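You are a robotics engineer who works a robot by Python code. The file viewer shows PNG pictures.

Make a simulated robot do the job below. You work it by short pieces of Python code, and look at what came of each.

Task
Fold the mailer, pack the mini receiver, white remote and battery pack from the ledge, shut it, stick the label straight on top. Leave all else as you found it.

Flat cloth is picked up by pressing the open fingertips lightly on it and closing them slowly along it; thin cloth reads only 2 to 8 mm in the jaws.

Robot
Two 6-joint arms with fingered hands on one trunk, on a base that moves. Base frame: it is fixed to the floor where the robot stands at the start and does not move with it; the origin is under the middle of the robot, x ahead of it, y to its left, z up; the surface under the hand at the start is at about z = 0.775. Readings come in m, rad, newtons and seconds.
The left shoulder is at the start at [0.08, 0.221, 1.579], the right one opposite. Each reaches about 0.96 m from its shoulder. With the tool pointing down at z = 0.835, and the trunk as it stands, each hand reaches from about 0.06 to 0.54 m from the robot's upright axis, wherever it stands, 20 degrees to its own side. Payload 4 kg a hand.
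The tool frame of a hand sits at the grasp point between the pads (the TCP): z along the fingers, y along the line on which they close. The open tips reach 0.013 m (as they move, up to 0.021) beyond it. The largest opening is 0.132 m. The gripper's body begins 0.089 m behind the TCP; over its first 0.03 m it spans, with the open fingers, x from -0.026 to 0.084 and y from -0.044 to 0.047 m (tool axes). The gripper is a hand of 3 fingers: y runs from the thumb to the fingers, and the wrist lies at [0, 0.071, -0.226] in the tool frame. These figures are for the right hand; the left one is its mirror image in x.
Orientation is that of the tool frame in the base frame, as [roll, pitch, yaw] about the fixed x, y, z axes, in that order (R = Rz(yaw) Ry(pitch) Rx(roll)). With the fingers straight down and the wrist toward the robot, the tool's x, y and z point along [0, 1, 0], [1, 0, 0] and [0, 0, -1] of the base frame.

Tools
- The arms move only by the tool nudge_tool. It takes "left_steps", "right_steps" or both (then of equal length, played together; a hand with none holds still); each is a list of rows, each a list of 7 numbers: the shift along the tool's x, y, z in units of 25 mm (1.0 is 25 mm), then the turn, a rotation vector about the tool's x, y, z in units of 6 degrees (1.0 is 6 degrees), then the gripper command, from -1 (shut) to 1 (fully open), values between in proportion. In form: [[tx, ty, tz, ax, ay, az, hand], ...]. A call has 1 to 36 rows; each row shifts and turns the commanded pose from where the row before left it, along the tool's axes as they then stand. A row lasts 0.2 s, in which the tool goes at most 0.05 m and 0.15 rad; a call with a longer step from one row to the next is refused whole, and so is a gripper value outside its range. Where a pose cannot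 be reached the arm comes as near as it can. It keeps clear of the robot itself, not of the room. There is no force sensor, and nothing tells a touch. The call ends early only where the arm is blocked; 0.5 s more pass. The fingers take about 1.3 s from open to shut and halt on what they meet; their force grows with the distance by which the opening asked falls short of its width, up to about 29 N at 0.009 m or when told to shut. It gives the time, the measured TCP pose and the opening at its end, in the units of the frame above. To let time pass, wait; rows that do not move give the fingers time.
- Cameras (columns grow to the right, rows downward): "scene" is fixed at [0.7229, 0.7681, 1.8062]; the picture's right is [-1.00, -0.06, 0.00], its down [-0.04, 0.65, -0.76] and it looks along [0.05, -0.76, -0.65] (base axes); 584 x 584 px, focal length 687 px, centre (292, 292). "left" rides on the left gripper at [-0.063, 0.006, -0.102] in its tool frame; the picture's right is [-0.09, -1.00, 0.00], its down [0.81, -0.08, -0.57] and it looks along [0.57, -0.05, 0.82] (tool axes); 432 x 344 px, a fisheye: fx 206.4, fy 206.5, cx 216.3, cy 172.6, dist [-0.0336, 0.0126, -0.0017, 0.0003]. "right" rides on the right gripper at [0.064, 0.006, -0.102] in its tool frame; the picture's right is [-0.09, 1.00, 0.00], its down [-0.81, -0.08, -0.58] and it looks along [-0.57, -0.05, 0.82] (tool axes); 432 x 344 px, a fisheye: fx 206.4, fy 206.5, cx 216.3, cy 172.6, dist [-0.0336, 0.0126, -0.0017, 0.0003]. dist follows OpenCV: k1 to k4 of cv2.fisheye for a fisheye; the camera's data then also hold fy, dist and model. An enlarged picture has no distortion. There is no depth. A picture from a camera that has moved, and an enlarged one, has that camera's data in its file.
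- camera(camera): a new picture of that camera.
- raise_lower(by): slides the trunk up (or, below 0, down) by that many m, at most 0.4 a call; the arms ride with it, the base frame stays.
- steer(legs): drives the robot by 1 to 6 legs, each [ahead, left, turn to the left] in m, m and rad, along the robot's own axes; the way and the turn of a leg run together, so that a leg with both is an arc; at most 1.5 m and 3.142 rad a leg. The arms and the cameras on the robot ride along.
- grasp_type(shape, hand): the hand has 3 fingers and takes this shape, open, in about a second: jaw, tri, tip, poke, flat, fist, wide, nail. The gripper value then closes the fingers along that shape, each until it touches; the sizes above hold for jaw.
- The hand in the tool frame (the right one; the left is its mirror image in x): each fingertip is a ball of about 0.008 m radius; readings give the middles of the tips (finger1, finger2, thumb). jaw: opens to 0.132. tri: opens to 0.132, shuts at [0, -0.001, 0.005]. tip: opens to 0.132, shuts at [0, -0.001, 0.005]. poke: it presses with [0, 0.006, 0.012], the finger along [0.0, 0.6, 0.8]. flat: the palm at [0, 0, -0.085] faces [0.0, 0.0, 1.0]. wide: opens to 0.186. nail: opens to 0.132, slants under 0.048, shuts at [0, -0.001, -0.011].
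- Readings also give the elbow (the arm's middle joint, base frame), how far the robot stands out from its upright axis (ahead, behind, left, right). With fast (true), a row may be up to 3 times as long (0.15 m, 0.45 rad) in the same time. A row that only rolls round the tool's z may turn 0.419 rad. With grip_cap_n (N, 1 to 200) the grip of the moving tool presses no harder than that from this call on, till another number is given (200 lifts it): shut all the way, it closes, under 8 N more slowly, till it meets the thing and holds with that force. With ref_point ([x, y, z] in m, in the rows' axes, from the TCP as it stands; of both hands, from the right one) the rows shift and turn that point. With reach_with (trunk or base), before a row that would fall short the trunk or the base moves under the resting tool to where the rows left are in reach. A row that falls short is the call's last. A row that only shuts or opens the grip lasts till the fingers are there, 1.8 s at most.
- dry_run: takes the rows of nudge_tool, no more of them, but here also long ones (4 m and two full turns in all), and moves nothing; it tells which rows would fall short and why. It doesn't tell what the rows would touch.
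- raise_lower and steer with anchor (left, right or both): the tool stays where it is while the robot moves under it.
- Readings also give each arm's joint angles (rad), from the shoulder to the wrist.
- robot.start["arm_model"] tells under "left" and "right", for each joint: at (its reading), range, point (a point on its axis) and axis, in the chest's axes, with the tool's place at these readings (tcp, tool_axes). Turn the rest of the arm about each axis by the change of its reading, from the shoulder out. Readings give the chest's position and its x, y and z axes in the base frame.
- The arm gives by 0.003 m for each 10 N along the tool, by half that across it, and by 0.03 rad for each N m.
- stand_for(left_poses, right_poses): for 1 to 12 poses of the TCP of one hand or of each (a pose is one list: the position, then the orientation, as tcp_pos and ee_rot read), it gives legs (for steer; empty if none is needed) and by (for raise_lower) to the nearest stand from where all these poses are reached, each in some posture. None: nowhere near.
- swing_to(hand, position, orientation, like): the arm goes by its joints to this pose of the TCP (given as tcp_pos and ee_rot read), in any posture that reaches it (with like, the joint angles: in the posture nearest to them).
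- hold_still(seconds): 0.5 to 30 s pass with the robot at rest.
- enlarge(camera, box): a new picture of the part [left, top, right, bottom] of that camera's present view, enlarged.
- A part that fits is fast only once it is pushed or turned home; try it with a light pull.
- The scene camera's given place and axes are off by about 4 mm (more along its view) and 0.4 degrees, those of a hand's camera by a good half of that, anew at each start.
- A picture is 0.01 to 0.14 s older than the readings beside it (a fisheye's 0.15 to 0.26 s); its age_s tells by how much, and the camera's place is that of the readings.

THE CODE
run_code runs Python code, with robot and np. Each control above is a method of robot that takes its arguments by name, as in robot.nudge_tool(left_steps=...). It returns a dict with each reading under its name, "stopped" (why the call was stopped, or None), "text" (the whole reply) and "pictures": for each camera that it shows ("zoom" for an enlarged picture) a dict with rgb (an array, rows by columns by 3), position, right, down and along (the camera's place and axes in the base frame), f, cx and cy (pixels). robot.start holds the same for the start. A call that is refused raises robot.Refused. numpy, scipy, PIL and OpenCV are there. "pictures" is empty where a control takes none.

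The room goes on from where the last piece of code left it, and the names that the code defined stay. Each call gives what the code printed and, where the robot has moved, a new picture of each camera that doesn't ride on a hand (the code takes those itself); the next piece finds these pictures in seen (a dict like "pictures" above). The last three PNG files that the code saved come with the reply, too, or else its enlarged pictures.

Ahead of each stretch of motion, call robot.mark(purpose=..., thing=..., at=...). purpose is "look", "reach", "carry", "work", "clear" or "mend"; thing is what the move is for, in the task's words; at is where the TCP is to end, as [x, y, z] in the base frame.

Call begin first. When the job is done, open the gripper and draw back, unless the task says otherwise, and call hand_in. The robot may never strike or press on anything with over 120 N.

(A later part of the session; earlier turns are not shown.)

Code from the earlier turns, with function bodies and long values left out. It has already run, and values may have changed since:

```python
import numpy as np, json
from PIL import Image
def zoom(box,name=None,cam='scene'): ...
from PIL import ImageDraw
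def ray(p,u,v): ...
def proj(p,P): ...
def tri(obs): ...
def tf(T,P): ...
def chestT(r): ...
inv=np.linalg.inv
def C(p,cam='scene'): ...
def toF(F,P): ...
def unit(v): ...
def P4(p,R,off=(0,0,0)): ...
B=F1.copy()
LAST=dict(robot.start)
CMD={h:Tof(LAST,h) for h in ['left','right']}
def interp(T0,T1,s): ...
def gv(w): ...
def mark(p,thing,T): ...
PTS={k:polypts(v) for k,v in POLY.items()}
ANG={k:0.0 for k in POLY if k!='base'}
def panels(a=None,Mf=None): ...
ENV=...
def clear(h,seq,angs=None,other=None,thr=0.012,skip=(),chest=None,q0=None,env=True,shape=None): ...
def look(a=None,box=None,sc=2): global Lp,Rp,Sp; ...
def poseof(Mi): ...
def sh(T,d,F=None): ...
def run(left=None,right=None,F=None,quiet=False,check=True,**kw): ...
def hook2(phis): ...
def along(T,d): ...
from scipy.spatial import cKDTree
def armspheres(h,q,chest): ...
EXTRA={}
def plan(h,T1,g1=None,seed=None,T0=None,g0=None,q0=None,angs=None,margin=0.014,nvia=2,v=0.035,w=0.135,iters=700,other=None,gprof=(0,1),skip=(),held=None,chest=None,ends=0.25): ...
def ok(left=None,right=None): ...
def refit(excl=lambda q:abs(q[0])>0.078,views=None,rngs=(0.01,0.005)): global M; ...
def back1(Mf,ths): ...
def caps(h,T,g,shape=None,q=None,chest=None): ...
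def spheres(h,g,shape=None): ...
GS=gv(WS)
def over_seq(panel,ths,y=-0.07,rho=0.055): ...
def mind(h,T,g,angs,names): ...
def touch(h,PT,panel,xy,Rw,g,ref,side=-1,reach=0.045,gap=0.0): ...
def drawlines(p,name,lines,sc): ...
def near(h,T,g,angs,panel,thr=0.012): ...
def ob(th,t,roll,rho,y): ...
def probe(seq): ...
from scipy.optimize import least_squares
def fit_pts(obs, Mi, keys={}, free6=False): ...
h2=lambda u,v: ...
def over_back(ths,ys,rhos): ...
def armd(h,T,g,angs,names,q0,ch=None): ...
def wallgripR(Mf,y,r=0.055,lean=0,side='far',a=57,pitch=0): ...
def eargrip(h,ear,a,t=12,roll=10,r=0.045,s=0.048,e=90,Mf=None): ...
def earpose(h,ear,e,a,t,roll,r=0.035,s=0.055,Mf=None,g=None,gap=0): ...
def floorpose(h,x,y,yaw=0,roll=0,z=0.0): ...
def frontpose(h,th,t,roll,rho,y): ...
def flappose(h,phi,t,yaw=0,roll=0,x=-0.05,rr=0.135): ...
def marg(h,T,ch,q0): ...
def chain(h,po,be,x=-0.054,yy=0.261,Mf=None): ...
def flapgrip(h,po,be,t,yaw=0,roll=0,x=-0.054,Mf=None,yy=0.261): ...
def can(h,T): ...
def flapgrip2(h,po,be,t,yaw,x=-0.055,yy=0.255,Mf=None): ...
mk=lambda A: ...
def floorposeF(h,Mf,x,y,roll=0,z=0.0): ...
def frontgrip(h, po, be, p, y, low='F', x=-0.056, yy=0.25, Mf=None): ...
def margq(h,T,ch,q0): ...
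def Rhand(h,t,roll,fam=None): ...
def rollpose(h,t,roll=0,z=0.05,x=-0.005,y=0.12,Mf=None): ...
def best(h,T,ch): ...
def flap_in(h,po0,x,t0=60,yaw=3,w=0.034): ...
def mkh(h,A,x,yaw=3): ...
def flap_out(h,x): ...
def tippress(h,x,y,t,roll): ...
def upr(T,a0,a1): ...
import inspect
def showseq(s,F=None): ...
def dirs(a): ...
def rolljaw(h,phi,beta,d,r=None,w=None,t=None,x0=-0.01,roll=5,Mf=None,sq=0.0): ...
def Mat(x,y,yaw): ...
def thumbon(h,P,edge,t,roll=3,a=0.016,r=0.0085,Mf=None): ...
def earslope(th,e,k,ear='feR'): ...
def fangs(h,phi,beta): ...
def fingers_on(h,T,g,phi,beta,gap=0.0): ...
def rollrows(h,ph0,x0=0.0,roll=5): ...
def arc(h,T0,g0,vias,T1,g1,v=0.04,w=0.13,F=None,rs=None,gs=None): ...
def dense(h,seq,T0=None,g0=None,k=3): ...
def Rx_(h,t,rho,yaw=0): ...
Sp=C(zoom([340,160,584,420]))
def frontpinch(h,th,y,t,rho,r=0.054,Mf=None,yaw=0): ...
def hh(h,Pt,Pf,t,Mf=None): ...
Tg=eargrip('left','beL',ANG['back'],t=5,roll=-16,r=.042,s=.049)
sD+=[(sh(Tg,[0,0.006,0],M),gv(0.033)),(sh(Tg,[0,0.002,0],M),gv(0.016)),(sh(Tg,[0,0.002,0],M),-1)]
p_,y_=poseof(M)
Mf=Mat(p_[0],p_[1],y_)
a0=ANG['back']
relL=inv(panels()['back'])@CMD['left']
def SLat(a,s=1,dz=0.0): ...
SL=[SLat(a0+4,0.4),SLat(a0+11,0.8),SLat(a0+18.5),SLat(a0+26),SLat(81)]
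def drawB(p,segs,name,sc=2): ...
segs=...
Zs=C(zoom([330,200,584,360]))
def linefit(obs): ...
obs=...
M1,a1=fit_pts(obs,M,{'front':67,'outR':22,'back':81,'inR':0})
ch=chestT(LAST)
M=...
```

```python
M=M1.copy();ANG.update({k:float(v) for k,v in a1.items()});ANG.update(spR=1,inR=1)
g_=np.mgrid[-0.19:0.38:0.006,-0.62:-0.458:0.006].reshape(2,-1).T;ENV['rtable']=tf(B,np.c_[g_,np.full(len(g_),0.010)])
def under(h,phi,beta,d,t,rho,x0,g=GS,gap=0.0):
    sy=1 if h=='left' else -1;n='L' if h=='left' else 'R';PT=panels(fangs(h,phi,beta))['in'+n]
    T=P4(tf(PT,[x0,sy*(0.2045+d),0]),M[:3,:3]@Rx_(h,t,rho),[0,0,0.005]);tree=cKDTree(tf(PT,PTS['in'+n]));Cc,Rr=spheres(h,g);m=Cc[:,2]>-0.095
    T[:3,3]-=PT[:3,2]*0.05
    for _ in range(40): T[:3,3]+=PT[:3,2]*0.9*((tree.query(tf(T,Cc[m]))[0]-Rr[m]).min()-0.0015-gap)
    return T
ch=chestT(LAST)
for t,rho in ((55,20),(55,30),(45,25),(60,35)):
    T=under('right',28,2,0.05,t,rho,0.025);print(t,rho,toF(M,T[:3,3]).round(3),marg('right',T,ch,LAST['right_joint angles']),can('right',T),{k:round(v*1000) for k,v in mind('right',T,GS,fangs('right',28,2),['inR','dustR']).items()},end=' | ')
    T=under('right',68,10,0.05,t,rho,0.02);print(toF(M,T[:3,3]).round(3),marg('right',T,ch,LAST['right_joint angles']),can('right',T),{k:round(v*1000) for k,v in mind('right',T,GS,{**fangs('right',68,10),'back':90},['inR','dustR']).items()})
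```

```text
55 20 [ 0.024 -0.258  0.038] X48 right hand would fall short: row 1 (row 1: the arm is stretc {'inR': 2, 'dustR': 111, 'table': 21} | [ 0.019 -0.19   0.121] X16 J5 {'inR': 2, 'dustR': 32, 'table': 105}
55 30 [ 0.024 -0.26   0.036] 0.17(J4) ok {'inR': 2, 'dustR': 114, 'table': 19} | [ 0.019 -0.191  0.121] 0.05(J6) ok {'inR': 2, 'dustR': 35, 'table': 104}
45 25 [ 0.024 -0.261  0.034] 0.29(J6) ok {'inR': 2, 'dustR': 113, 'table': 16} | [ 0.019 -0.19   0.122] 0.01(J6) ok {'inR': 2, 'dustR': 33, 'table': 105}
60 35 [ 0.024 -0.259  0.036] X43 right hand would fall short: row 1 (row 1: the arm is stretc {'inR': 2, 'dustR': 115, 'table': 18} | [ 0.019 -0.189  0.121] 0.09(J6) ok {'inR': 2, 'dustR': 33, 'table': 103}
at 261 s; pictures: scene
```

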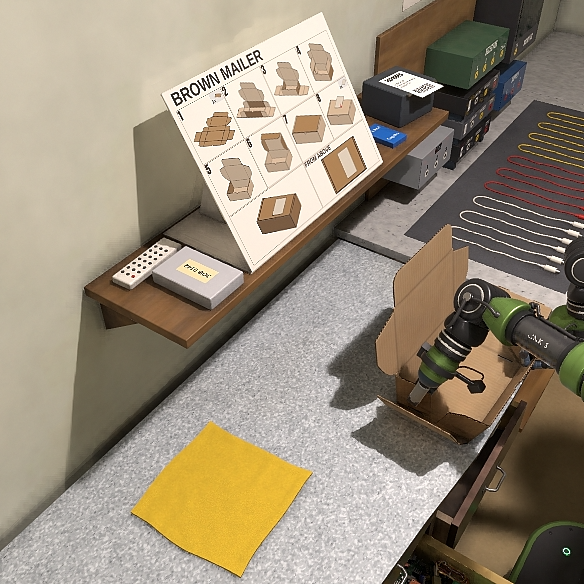

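```python
relL=inv(panels({'back':81})['back'])@CMD['left'];relL0=relL.copy()
Mref=Mf.copy()
def SLat(a,dz=0.0): return (sh(panels({'back':a},Mref)['back']@inv(panels({'back':81},Mref)['back'])@TL81,[0,0,dz]),-1)
TL81=CMD['left'].copy()
ANG.update(back=72,outR=30)
KR,AR=rollrows('right',28,x0=0.005);showseq(KR[:5])
nR=panels({'outR':28})['inR'][:3,2];Tpre=KR[0][0].copy();Tpre[:3,3]-=nR*0.006;Tpre=along(Tpre,-0.03)
T0=CMD['right'];T1=along(T0,-0.018);T2=along(T0,-0.04)
rel=[(T0,-1),(T0,-1),(T0,gv(0.016)),(T1,gv(0.018)),(T2,gv(0.018))]
s2=arc('right',T2,gv(0.018),[(-0.10,-0.13,0.115),(-0.06,-0.21,0.125),(-0.02,-0.275,0.11)],Tpre,KR[0][1],v=0.038)
sR=rel+s2;showseq(sR);sL=[SLat(76),SLat(72)]
clear('right',dense('right',sR)[12:],other=sL[-1],thr=0.025);ok(left=sL,right=sR)
```

```text
0 [ 0.0056 -0.2712  0.0314] z [ 0.06  0.72 -0.69] y [-0.06  0.69  0.72] w 0.014
1 [ 0.0059 -0.2447  0.0761] z [ 0.06  0.74 -0.67] y [-0.06  0.67  0.74] w 0.020
2 [ 0.0063 -0.2058  0.1038] z [ 0.06  0.77 -0.64] y [-0.07  0.64  0.76] w 0.030
3 [ 0.0068 -0.1709  0.1101] z [ 0.05  0.79 -0.61] y [-0.07  0.62  0.79] w 0.044
4 [ 0.0073 -0.1377  0.104 ] z [ 0.05  0.79 -0.61] y [-0.07  0.62  0.79] w 0.058
0 [-0.0991 -0.0856  0.0523] z [ 0.4   0.23 -0.89] y [0.91 0.05 0.42] w 0.000
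1 [-0.0991 -0.0856  0.0523] z [ 0.4   0.23 -0.89] y [0.91 0.05 0.42] w 0.000
2 [-0.0991 -0.0856  0.0523] z [ 0.4   0.23 -0.89] y [0.91 0.05 0.42] w 0.016
3 [-0.1064 -0.0897  0.0682] z [ 0.4   0.23 -0.89] y [0.91 0.05 0.42] w 0.018
4 [-0.1152 -0.0947  0.0877] z [ 0.4   0.23 -0.89] y [0.91 0.05 0.42] w 0.018
5 [-0.1078 -0.1121  0.1029] z [ 0.41  0.28 -0.87] y [0.88 0.14 0.46] w 0.018
6 [-0.0998 -0.1303  0.1152] z [ 0.41  0.34 -0.85] y [0.84 0.24 0.5 ] w 0.017
7 [-0.0907 -0.15    0.1223] z [ 0.4   0.39 -0.83] y [0.78 0.33 0.53] w 0.017
8 [-0.0805 -0.1709  0.1251] z [ 0.38  0.44 -0.81] y [0.72 0.41 0.56] w 0.017
9 [-0.0693 -0.1927  0.1254] z [ 0.36  0.49 -0.79] y [0.64 0.49 0.59] w 0.016
10 [-0.057  -0.2154  0.1249] z [ 0.33  0.54 -0.77] y [0.56 0.55 0.62] w 0.016
11 [-0.0442 -0.2379  0.1238] z [ 0.3   0.58 -0.76] y [0.47 0.6  0.65] w 0.016
12 [-0.0316 -0.2583  0.1198] z [ 0.26  0.62 -0.74] y [0.37 0.65 0.67] w 0.015
13 [-0.0204 -0.2745  0.1105] z [ 0.22  0.65 -0.73] y [0.26 0.68 0.69] w 0.015
14 [-0.011  -0.2852  0.0938] z [ 0.17  0.68 -0.71] y [0.16 0.7  0.7 ] w 0.015
15 [-0.0032 -0.2915  0.0718] z [ 0.11  0.7  -0.7 ] y [0.05 0.7  0.71] w 0.014
16 [ 0.0038 -0.2958  0.0469] z [ 0.06  0.72 -0.69] y [-0.06  0.69  0.72] w 0.014
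right 39 rows; max err 0.0000 margins [1.34 0.77 0.62 2.63 0.23 0.91] maxstep 0.08 q_end [ 0.53  0.11  0.    1.21  0.14 -1.29 -2.09]
  ftip-front 9@0; nail-inR 9@33; ttip-front 11@0; ftip-inR 13@34; ttip-rtable 15@38; t2-rtable 15@38; nail-front 16@0; f2-inR 17@37; nail-rtable 17@38; ftip-feR 17@0; t1-rtable 19@38; nail-feR 19@3; ttip-inR 20@25; nail-table 21@38; f2-feR 23@0; ttip-table 24@38; ttip-feR 24@5; f2-front 24@0
['every row is in reach']
at 261 s; pictures: scene
```

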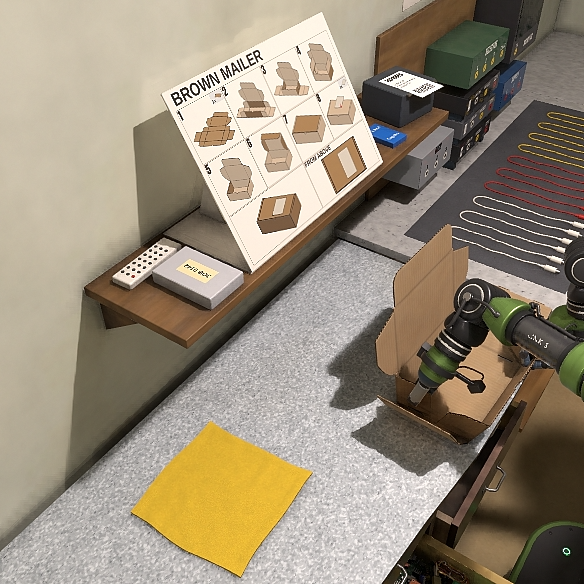

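```python
Th=sh(sR[15][0],[0.004,-0.006,0.004],M)
s2=arc('right',T2,gv(0.018),[(-0.10,-0.13,0.115),(-0.06,-0.21,0.128),(-0.02,-0.275,0.115)],Th,gv(0.012),v=0.038)
sR=rel+s2
if ok(left=sL,right=sR):
    mark('reach','mailer: right side wall',Th)
    run(left=sL,right=sR,F=M)
    look(ANG,box=[400,230,584,450])
```

```text
['every row is in reach']
left tcp [0.0412 0.1245 0.0621] meas-cmd(mm) [-0.2 -0.5  3.1] ang 0.23 w 0.0091 tips [[0.0298, 0.1163, 0.0583], [0.0535, 0.1164, 0.0616], [0.0405, 0.1313, 0.0596]]
right tcp [ 0.0004 -0.2998  0.077 ] meas-cmd(mm) [-0.3 -2.3  1.2] ang 0.16 w 0.0121 tips [[-0.0098, -0.2856, 0.0829], [0.0138, -0.2877, 0.084], [0.0008, -0.3084, 0.0628]]
stopped None clock 266.0
chest tilt [-0.0017  0.0008]
at 266 s; pictures: scene, s.png, l.png, r.png
```

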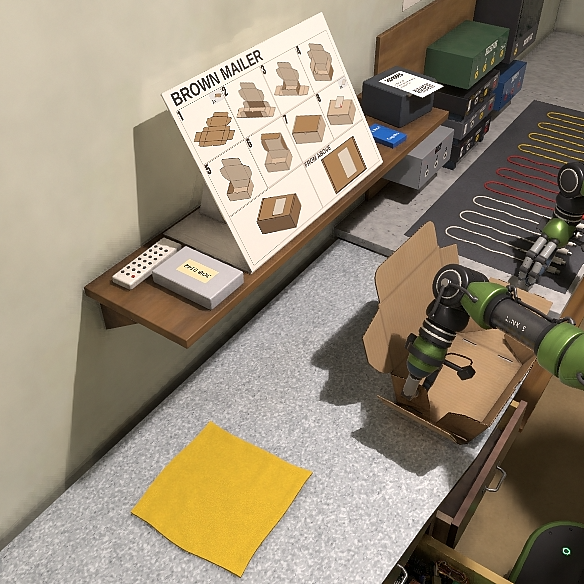

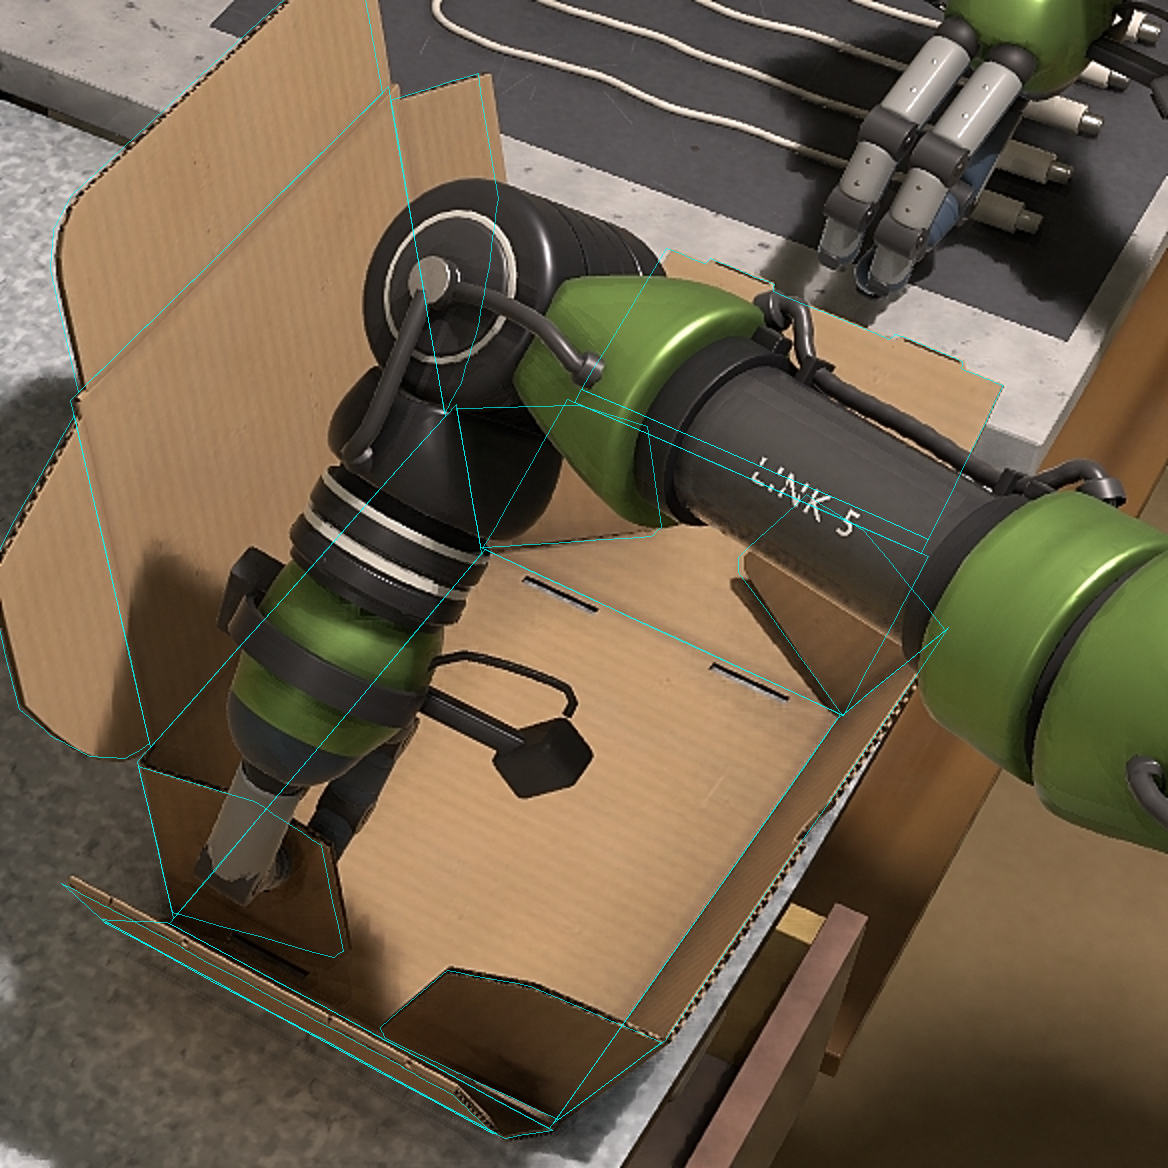

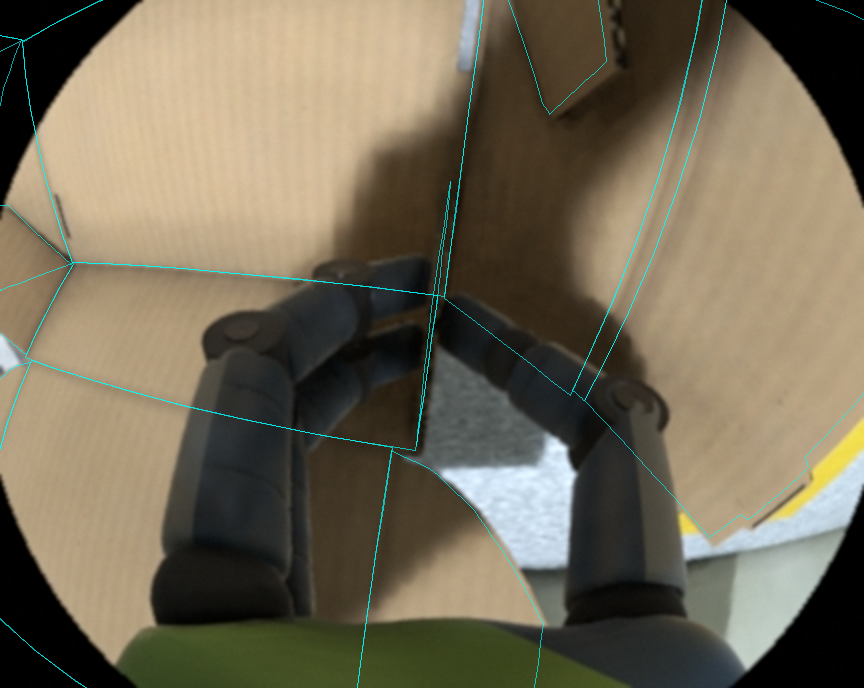

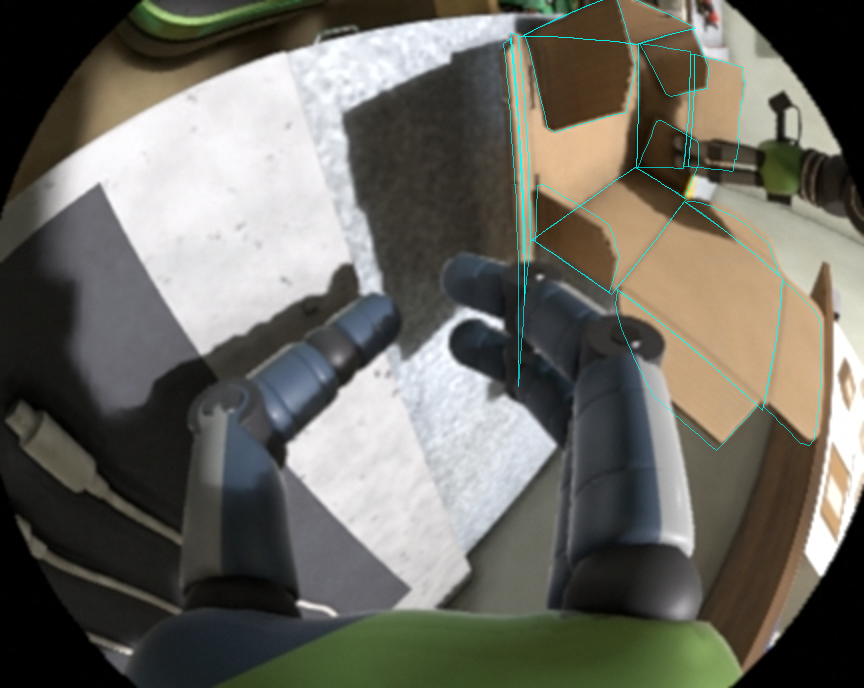

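```python
print('top',linefit([(Zs,h2(200,413)),(Zs,h2(360,473)),(Rp,h2(292,55)),(Rp,h2(352,258)),(Rp,h2(470,568))]))
def fo(h,ph,be,d,w,t,x0,roll=5):
    T,g,_,_=rolljaw(h,ph,be,d,None,w,t,x0=x0,roll=roll);return (fingers_on(h,T,g,ph,be),g)
x0=0.008
K=[fo('right',30,3,.058,.006,40,x0),fo('right',38,5,.056,.008,43,x0),fo('right',47,7,.054,.012,46,x0),fo('right',56,8,.052,.018,48,x0),fo('right',63,9,.052,.024,49,x0),fo('right',69,10,.052,.030,50,x0),fo('right',74,12,.052,.036,51,x0)]
PH=[(30,3),(38,5),(47,7),(56,8),(63,9),(69,10),(74,12)]
nR=panels({'outR':30})['inR'][:3,2];Tpre=K[0][0].copy();Tpre[:3,3]-=nR*0.005;Tpre=along(Tpre,-0.02)
Tmid=K[0][0].copy();Tmid[:3,3]-=nR*0.004
sR=[(interp(CMD['right'],Tpre,0.55),gv(0.008)),(Tpre,gv(0.006)),(Tmid,gv(0.006))]+K[1:]
sR[0]=(sh(sR[0][0],[0,-0.002,0],M),sR[0][1])
showseq(sR)
AA=[fangs('right',30,3)]*3+[fangs('right',*p) for p in PH[1:]]
sL=[SLat(72)]*4+[SLat(73),SLat(77),SLat(83),SLat(88),SLat(90,-0.002)]
for i,a in enumerate([72]*4+[73,77,83,88,90]): AA[i]={**AA[i],'back':a}
clear('right',sR,angs=AA,other=sL,thr=0.02);clear('right',dense('right',sR[:3]),angs=AA[0],thr=0.02);ok(left=sL,right=sR)
```

```text
top (array([-0.4399,  0.0256]), array([ 0.0002, -0.0001, -0.001 , -0.0015,  0.0025]))
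0 [ 0.0042 -0.2948  0.0614] z [ 0.09  0.67 -0.74] y [-0.01  0.74  0.67] w 0.008
1 [ 0.0069 -0.2889  0.0497] z [ 0.07  0.64 -0.76] y [-0.06  0.77  0.64] w 0.006
2 [ 0.0083 -0.2755  0.0353] z [ 0.07  0.64 -0.76] y [-0.06  0.77  0.64] w 0.006
3 [ 0.0084 -0.2603  0.0619] z [ 0.06  0.68 -0.73] y [-0.06  0.73  0.68] w 0.008
4 [ 0.0086 -0.2425  0.0823] z [ 0.06  0.72 -0.69] y [-0.06  0.69  0.72] w 0.012
5 [ 0.0088 -0.224   0.0956] z [ 0.06  0.74 -0.67] y [-0.06  0.67  0.74] w 0.018
6 [ 0.009  -0.2084  0.1043] z [ 0.06  0.75 -0.65] y [-0.07  0.66  0.75] w 0.024
7 [ 0.0093 -0.1936  0.1091] z [ 0.06  0.77 -0.64] y [-0.07  0.64  0.76] w 0.030
8 [ 0.0095 -0.1813  0.1111] z [ 0.05  0.78 -0.63] y [-0.07  0.63  0.77] w 0.036
right 9 rows; max err 0.0000 margins [1.37 1.13 1.04 2.66 0.54 1.01] maxstep 0.09 q_end [ 0.28 -0.02  0.    1.52  0.21 -1.47 -1.84]
  f2-inR 1@4; nail-inR 2@8; ftip-inR 3@7; t2-rtable 10@2; f1-inR 10@2; ttip-rtable 12@2; nail-table 12@2; t1-rtable 15@2; ttip-table 15@2; t2-table 19@2
right 9 rows; max err 0.0000 margins [1.35 1.2  1.04 2.77 0.61 1.01] maxstep 0.02 q_end [ 0.42  0.06  0.    1.27  0.03 -1.25 -1.96]
  f2-inR 4@8; t2-rtable 10@8; f1-inR 10@8; ttip-rtable 12@8; ftip-inR 12@7; nail-table 12@8; t1-rtable 15@8; ttip-table 15@8; t2-table 19@8
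['every row is in reach']
at 266 s; pictures: scene
```

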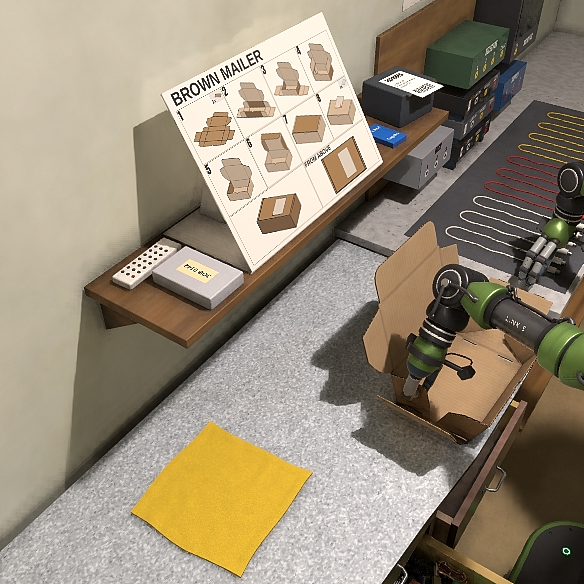

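```python
g_=np.mgrid[-0.19:0.38:0.005,-0.62:-0.438:0.005].reshape(2,-1).T;ENV['rtable']=tf(B,np.c_[g_,np.full(len(g_),0.027)])
K=[fo('right',30,3,.069,.004,46,x0),fo('right',38,5,.064,.006,48,x0),fo('right',47,7,.058,.010,50,x0),fo('right',56,8,.054,.016,50,x0),fo('right',63,9,.052,.024,50,x0),fo('right',69,10,.052,.030,50,x0),fo('right',74,12,.052,.036,51,x0)]
for (T,g),p in zip(K[:4],PH): print(toF(M,T[:3,3]).round(4),near('right',T,g,fangs('right',*p),'inR',thr=0.006))
Tmid=sh(K[0][0],[0,-0.005,0],M);Tpre=sh(K[0][0],[0,-0.016,0.008],M)
sR=[(Tpre,gv(0.006)),(Tmid,gv(0.004))]+K[1:]
showseq(sR)
AA=[fangs('right',30,3)]*2+[fangs('right',*p) for p in PH[1:]]
BA=[72]*3+[73,77,83,88,90];sL=[SLat(a) for a in BA[:-1]]+[SLat(90,-0.002)]
for i,a in enumerate(BA): AA[i]={**AA[i],'back':a}
clear('right',sR,angs=AA,other=sL,thr=0.02);clear('right',dense('right',sR[:2]),angs=AA[0],thr=0.02);ok(left=sL,right=sR)
```

```text
[ 0.0083 -0.2753  0.0537] [('f2', 2, [-6, -282, -9], [0.1, 0.64, 0.76]), ('ftip', 3, [-6, -282, -9], [0.1, 0.64, 0.76]), ('f2', 1, [18, -283, -7], [0.07, 0.77, 0.63]), ('ftip', 3, [18, -283, -7], [0.07, 0.77, 0.63])]
[ 0.0084 -0.2611  0.0713] [('f2', 2, [-6, -281, -10], [0.1, 0.48, 0.87]), ('ftip', 3, [-6, -281, -10], [0.1, 0.48, 0.87]), ('f2', 1, [18, -282, -8], [0.07, 0.63, 0.77]), ('ftip', 3, [18, -282, -8], [0.07, 0.63, 0.77])]
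[ 0.0086 -0.2423  0.0864] [('f2', 2, [-6, -277, -11], [0.1, 0.2, 0.97]), ('ftip', 4, [-6, -277, -11], [0.1, 0.2, 0.97]), ('f2', 1, [18, -279, -10], [0.07, 0.37, 0.93]), ('ftip', 3, [18, -279, -10], [0.07, 0.37, 0.93])]
[ 0.0088 -0.2233  0.098 ] [('f2', 2, [-6, -275, -12], [0.1, 0.0, 0.99]), ('ftip', 4, [-6, -275, -12], [0.1, 0.0, 0.99]), ('f2', 1, [18, -277, -11], [0.07, 0.17, 0.98]), ('ftip', 3, [18, -277, -11], [0.07, 0.17, 0.98])]
0 [ 0.0083 -0.2913  0.0617] z [ 0.06  0.72 -0.69] y [-0.06  0.69  0.72] w 0.006
1 [ 0.0083 -0.2803  0.0537] z [ 0.06  0.72 -0.69] y [-0.06  0.69  0.72] w 0.004
2 [ 0.0084 -0.2611  0.0713] z [ 0.06  0.74 -0.67] y [-0.06  0.67  0.74] w 0.006
3 [ 0.0086 -0.2423  0.0864] z [ 0.06  0.77 -0.64] y [-0.07  0.64  0.76] w 0.010
4 [ 0.0088 -0.2233  0.098 ] z [ 0.06  0.77 -0.64] y [-0.07  0.64  0.76] w 0.016
5 [ 0.0091 -0.2078  0.1041] z [ 0.06  0.77 -0.64] y [-0.07  0.64  0.76] w 0.024
6 [ 0.0093 -0.1936  0.1091] z [ 0.06  0.77 -0.64] y [-0.07  0.64  0.76] w 0.030
7 [ 0.0095 -0.1813  0.1111] z [ 0.05  0.78 -0.63] y [-0.07  0.63  0.77] w 0.036
right 8 rows; max err 0.0000 margins [1.36 1.13 1.04 2.66 0.54 0.93] maxstep 0.07 q_end [ 0.28 -0.02  0.    1.52  0.21 -1.47 -1.84]
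  f2-inR 1@6; nail-inR 2@7; ftip-inR 3@6; ttip-rtable 7@1; t2-rtable 8@1; nail-rtable 9@1; t1-rtable 10@1
right 6 rows; max err 0.0000 margins [1.34 1.22 1.04 2.73 0.62 0.93] maxstep 0.04 q_end [ 0.49  0.08  0.    1.26  0.13 -1.31 -2.05]
  f2-inR 6@5; ttip-rtable 7@5; ftip-inR 8@5; t2-rtable 8@5; nail-rtable 8@4; t1-rtable 10@5
['every row is in reach']
at 266 s; pictures: scene
```

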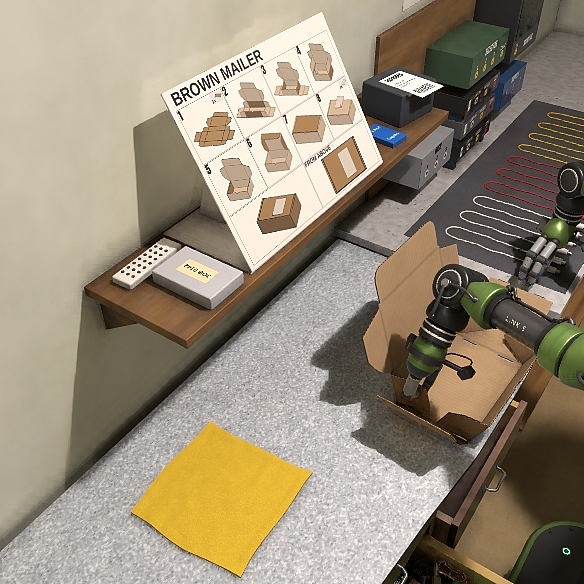

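```python
for a,b in (((1065,338),(102,183)),((1035,222),(16,408))):
    o=tri([(Sp,*h2(*a)),(Rp,*h2(*b))]);print(toF(B,o[0] if isinstance(o,tuple) else o))
K=[fo('right',30,3,.069,.004,46,x0),fo('right',38,5,.069,.006,48,x0),fo('right',47,7,.068,.010,50,x0),fo('right',56,8,.064,.016,50,x0),fo('right',63,9,.059,.024,50,x0),fo('right',69,10,.055,.030,50,x0),fo('right',74,12,.052,.036,51,x0)]
sR=[(Tpre,gv(0.006)),(Tmid,gv(0.004))]+K[1:];showseq(sR)
```

```text
[-0.1684 -0.5096  0.0273]
[-0.1356 -0.5658  0.0383]
0 [ 0.0083 -0.2913  0.0617] z [ 0.06  0.72 -0.69] y [-0.06  0.69  0.72] w 0.006
1 [ 0.0083 -0.2803  0.0537] z [ 0.06  0.72 -0.69] y [-0.06  0.69  0.72] w 0.004
2 [ 0.0084 -0.26    0.0798] z [ 0.06  0.74 -0.67] y [-0.06  0.67  0.74] w 0.006
3 [ 0.0086 -0.2414  0.0995] z [ 0.06  0.77 -0.64] y [-0.07  0.64  0.76] w 0.010
4 [ 0.0088 -0.2226  0.1094] z [ 0.06  0.77 -0.64] y [-0.07  0.64  0.76] w 0.016
5 [ 0.0091 -0.2078  0.1115] z [ 0.06  0.77 -0.64] y [-0.07  0.64  0.76] w 0.024
6 [ 0.0093 -0.1936  0.1122] z [ 0.06  0.77 -0.64] y [-0.07  0.64  0.76] w 0.030
7 [ 0.0095 -0.1813  0.1111] z [ 0.05  0.78 -0.63] y [-0.07  0.63  0.77] w 0.036
at 266 s; pictures: none, as the robot has not moved
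```

```python
mark('work','mailer: raise the right side wall and the back wall',sR[-1][0])
run(left=sL[:5],right=sR[:5],F=M)
ANG.update(AA[4])
look(ANG,box=[400,230,584,450])
```

```text
left tcp [0.0366 0.1234 0.0591] meas-cmd(mm) [ 0.2 -1.5  3.3] ang 0.23 w 0.0093 tips [[0.0256, 0.1153, 0.0543], [0.0488, 0.1154, 0.0597], [0.0362, 0.1302, 0.0566]]
right tcp [ 0.0082 -0.2232  0.1122] meas-cmd(mm) [-0.6 -0.6  2.8] ang 0.26 w 0.0166 tips [[-0.0052, -0.2092, 0.1203], [0.0196, -0.2086, 0.1231], [0.01, -0.2313, 0.0966]]
stopped None clock 267.6
chest tilt [-0.0013  0.0005]
at 268 s; pictures: scene, s.png, l.png, r.png
```

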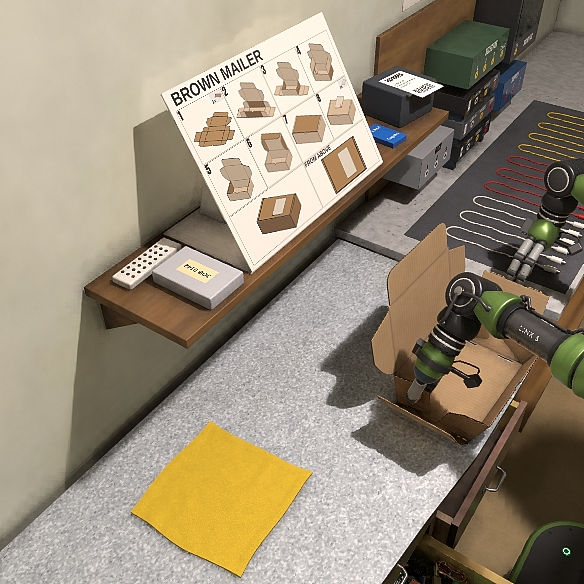

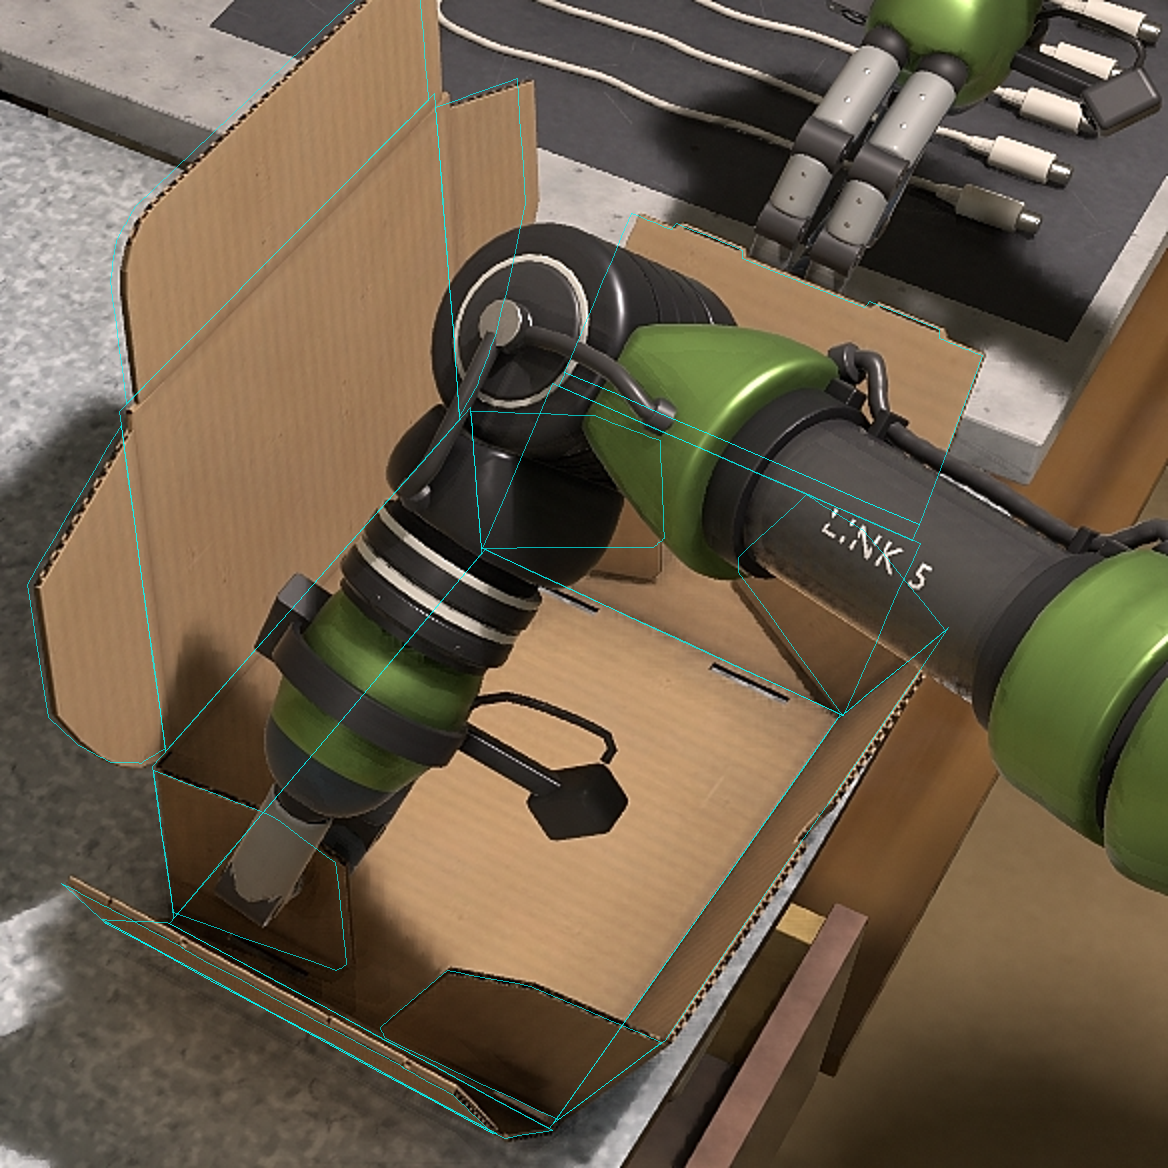

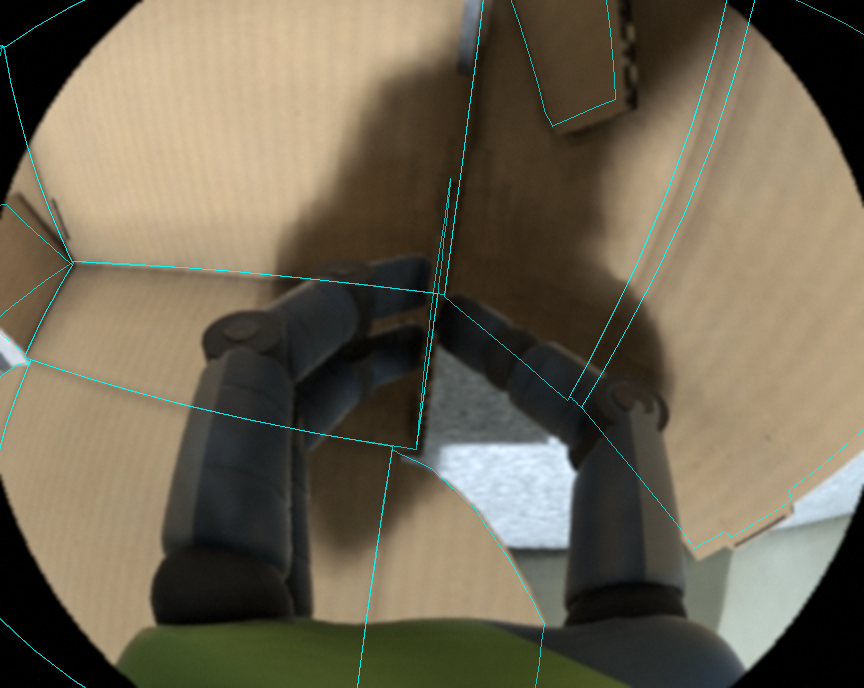

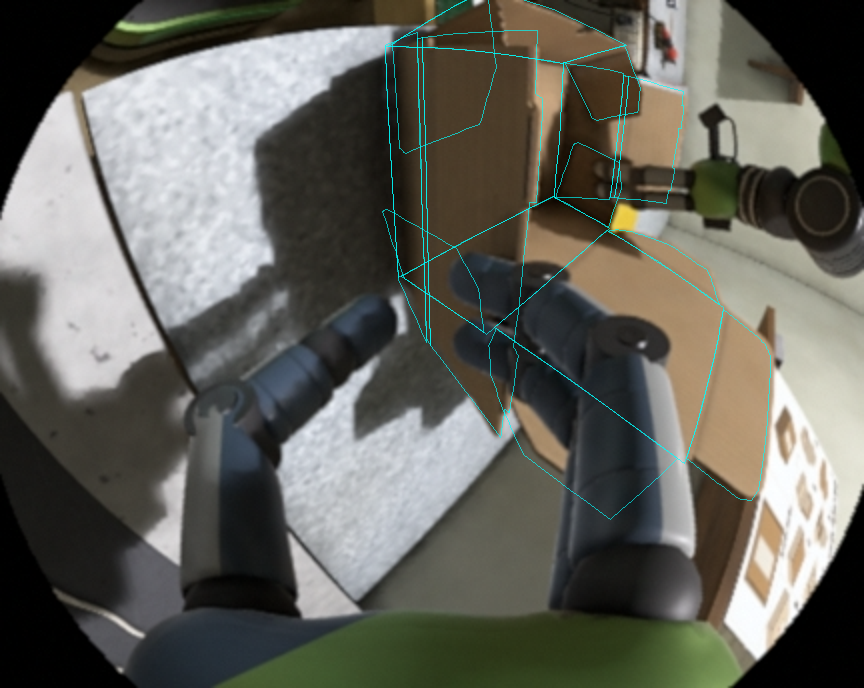

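```python
run(left=[SLat(83),SLat(88),SLat(89.5,-0.003)],right=sR[5:],F=M)
ANG.update(AA[7]);ANG.update(back=89.7,beR=89,feR=80)
look(ANG,box=[400,230,584,450])
```

```text
left tcp [0.0246 0.1217 0.0489] meas-cmd(mm) [-0.6 -3.1  5.9] ang 0.14 w 0.0093 tips [[0.0149, 0.1136, 0.0418], [0.0364, 0.1137, 0.0521], [0.0247, 0.1285, 0.0463]]
right tcp [ 0.0092 -0.184   0.1129] meas-cmd(mm) [-0.3 -2.7  1.8] ang 0.15 w 0.0381 tips [[-0.0047, -0.1634, 0.1287], [0.0192, -0.1622, 0.1327], [0.0114, -0.1975, 0.0896]]
stopped None clock 268.8
chest tilt [-0.0007  0.0007]
at 269 s; pictures: scene, s.png, l.png, r.png
```

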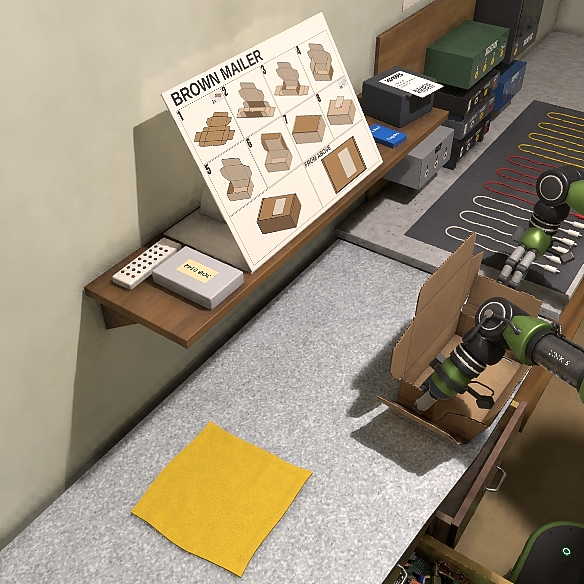

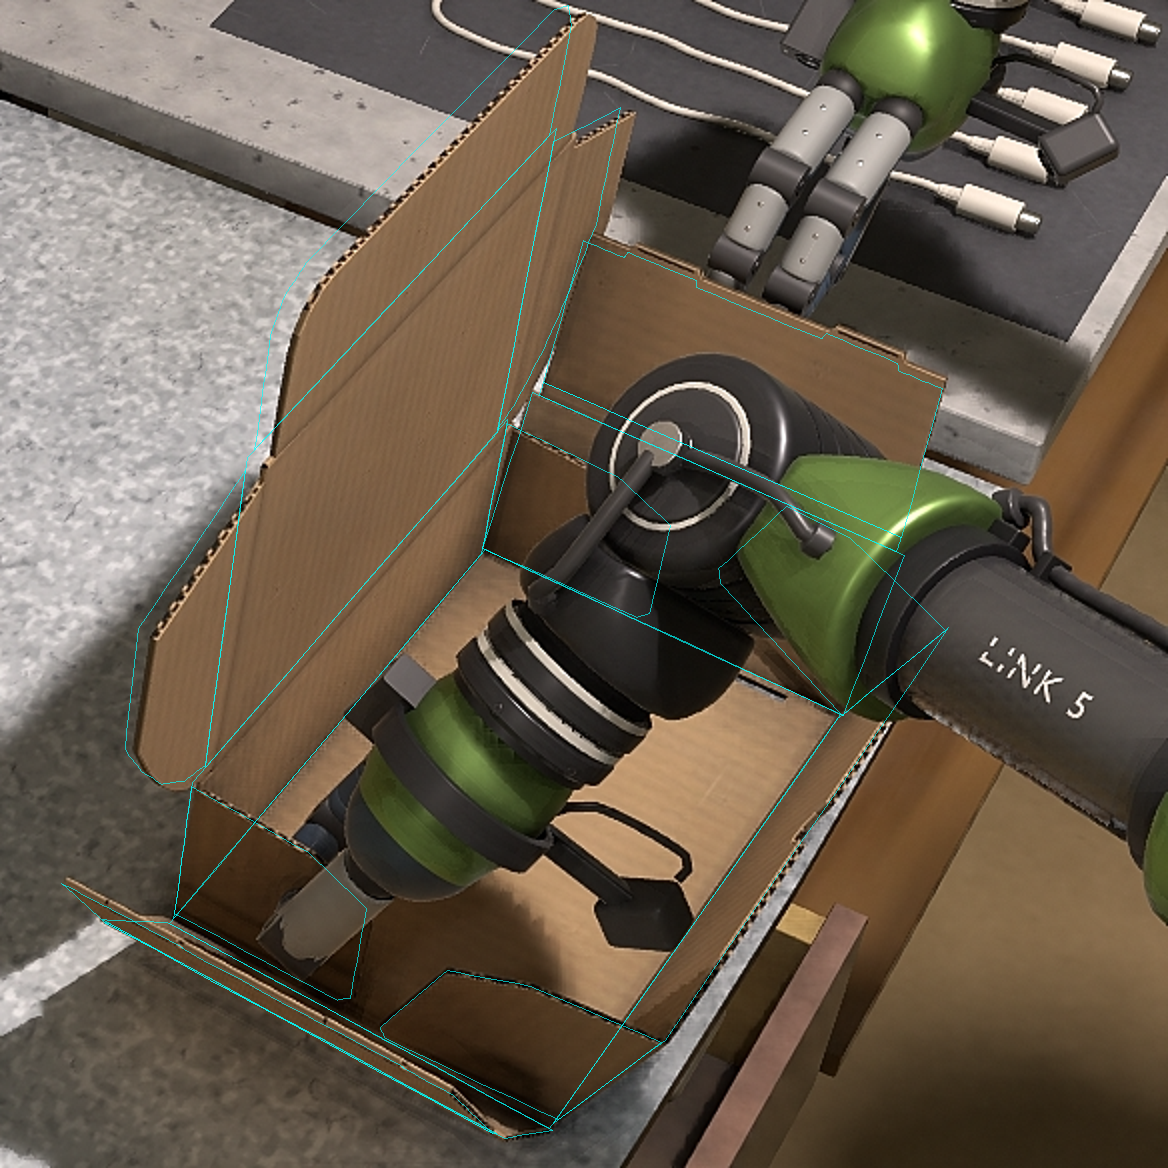

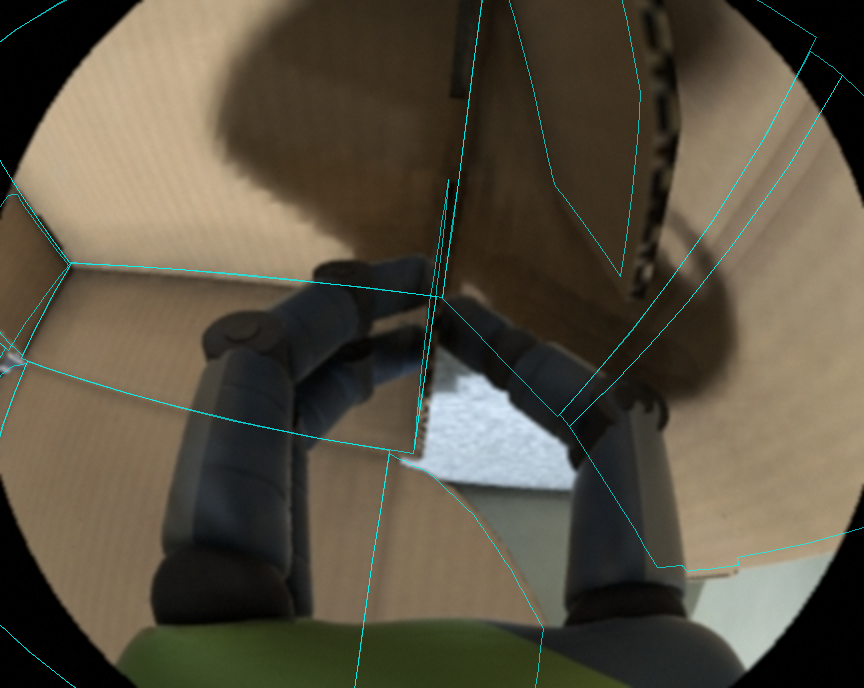

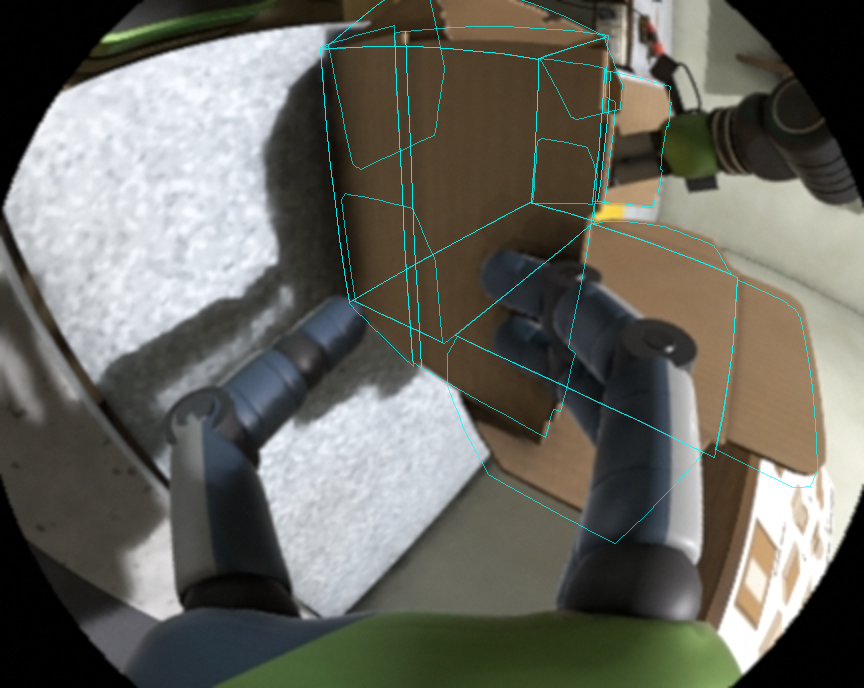

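```python
ANG['back']=91
bias=[0,0.0015,-0.0015]
def both(ph,be,d,r,sq=0.0,h='right'):
    T,g,t,w=rolljaw(h,ph,be,d,r,x0=x0,roll=5,sq=sq);return (sh(T,bias,M),g)
K2=[fo('right',80,20,.052,.046,52,x0),fo('right',85,32,.052,.055,52,x0),fo('right',88,46,.053,.061,51,x0)]
K2=[(sh(T,bias,M),g) for T,g in K2]
T,g=both(89,62,.054,.054);K2.append((T,g))
showseq(K2);print(near('right',*K2[-1],fangs('right',89,62),'inR',thr=0.006),near('right',*K2[-1],fangs('right',89,62),'outR',thr=0.006))
clear('right',K2,angs=fangs('right',89,62),other=(CMD['left'],-1),skip=('inR','outR','spR'),thr=0.03)
if ok(right=K2):
    mark('work','mailer: roll the right inner wall',K2[-1][0])
    run(right=K2,F=M,grip_cap_n=10)
    ANG.update(fangs('right',89,62));ANG['feR']=92
    look(ANG,box=[440,260,584,410])
```

```text
0 [ 0.0099 -0.1622  0.1095] z [ 0.05  0.79 -0.61] y [-0.07  0.62  0.79] w 0.046
1 [ 0.0102 -0.1418  0.1054] z [ 0.05  0.79 -0.61] y [-0.07  0.62  0.79] w 0.055
2 [ 0.0103 -0.1227  0.0973] z [ 0.05  0.78 -0.63] y [-0.07  0.63  0.77] w 0.061
3 [ 0.0103 -0.1091  0.0863] z [ 0.06  0.74 -0.67] y [-0.06  0.68  0.73] w 0.064
[('ftip', -1, [-4, -259, -7], [0.22, 0.09, 0.97]), ('nail', 0, [-6, -267, 0], [-0.16, 0.93, -0.33]), ('ftip', 1, [20, -260, -8], [0.18, 0.18, 0.97]), ('nail', 1, [18, -268, -1], [-0.05, -0.79, 0.61])] [('ttip', 1, [13, -178, -9], [0.15, -0.04, 0.99]), ('nail', 4, [10, -167, -5], [0.03, 0.16, 0.99])]
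right 4 rows; max err 0.0000 margins [1.63 1.12 1.06 2.64 0.56 1.2 ] maxstep 0.08 q_end [ 0.05 -0.03  0.    1.48  0.13 -1.37 -1.6 ]
  ttip-beR 3@3; nail-beR 7@3; t2-beR 22@3; nail-feR 24@3; ttip-feR 24@3
['every row is in reach']
left tcp [0.0253 0.1216 0.0492] meas-cmd(mm) [ 0.1 -3.2  6.2] ang 0.28 w 0.0093 tips [[0.0156, 0.1134, 0.0421], [0.0371, 0.1135, 0.0525], [0.0254, 0.1284, 0.0466]]
right tcp [ 0.011  -0.111   0.0874] meas-cmd(mm) [ 0.8 -1.9  1.1] ang 0.41 w 0.0647 tips [[-0.0033, -0.0808, 0.1134], [0.0206, -0.0798, 0.1155], [0.0139, -0.1359, 0.0541]]
stopped None clock 270.3
chest tilt [-0.0006  0.0007]
at 270 s; pictures: scene, s.png, l.png, r.png
```

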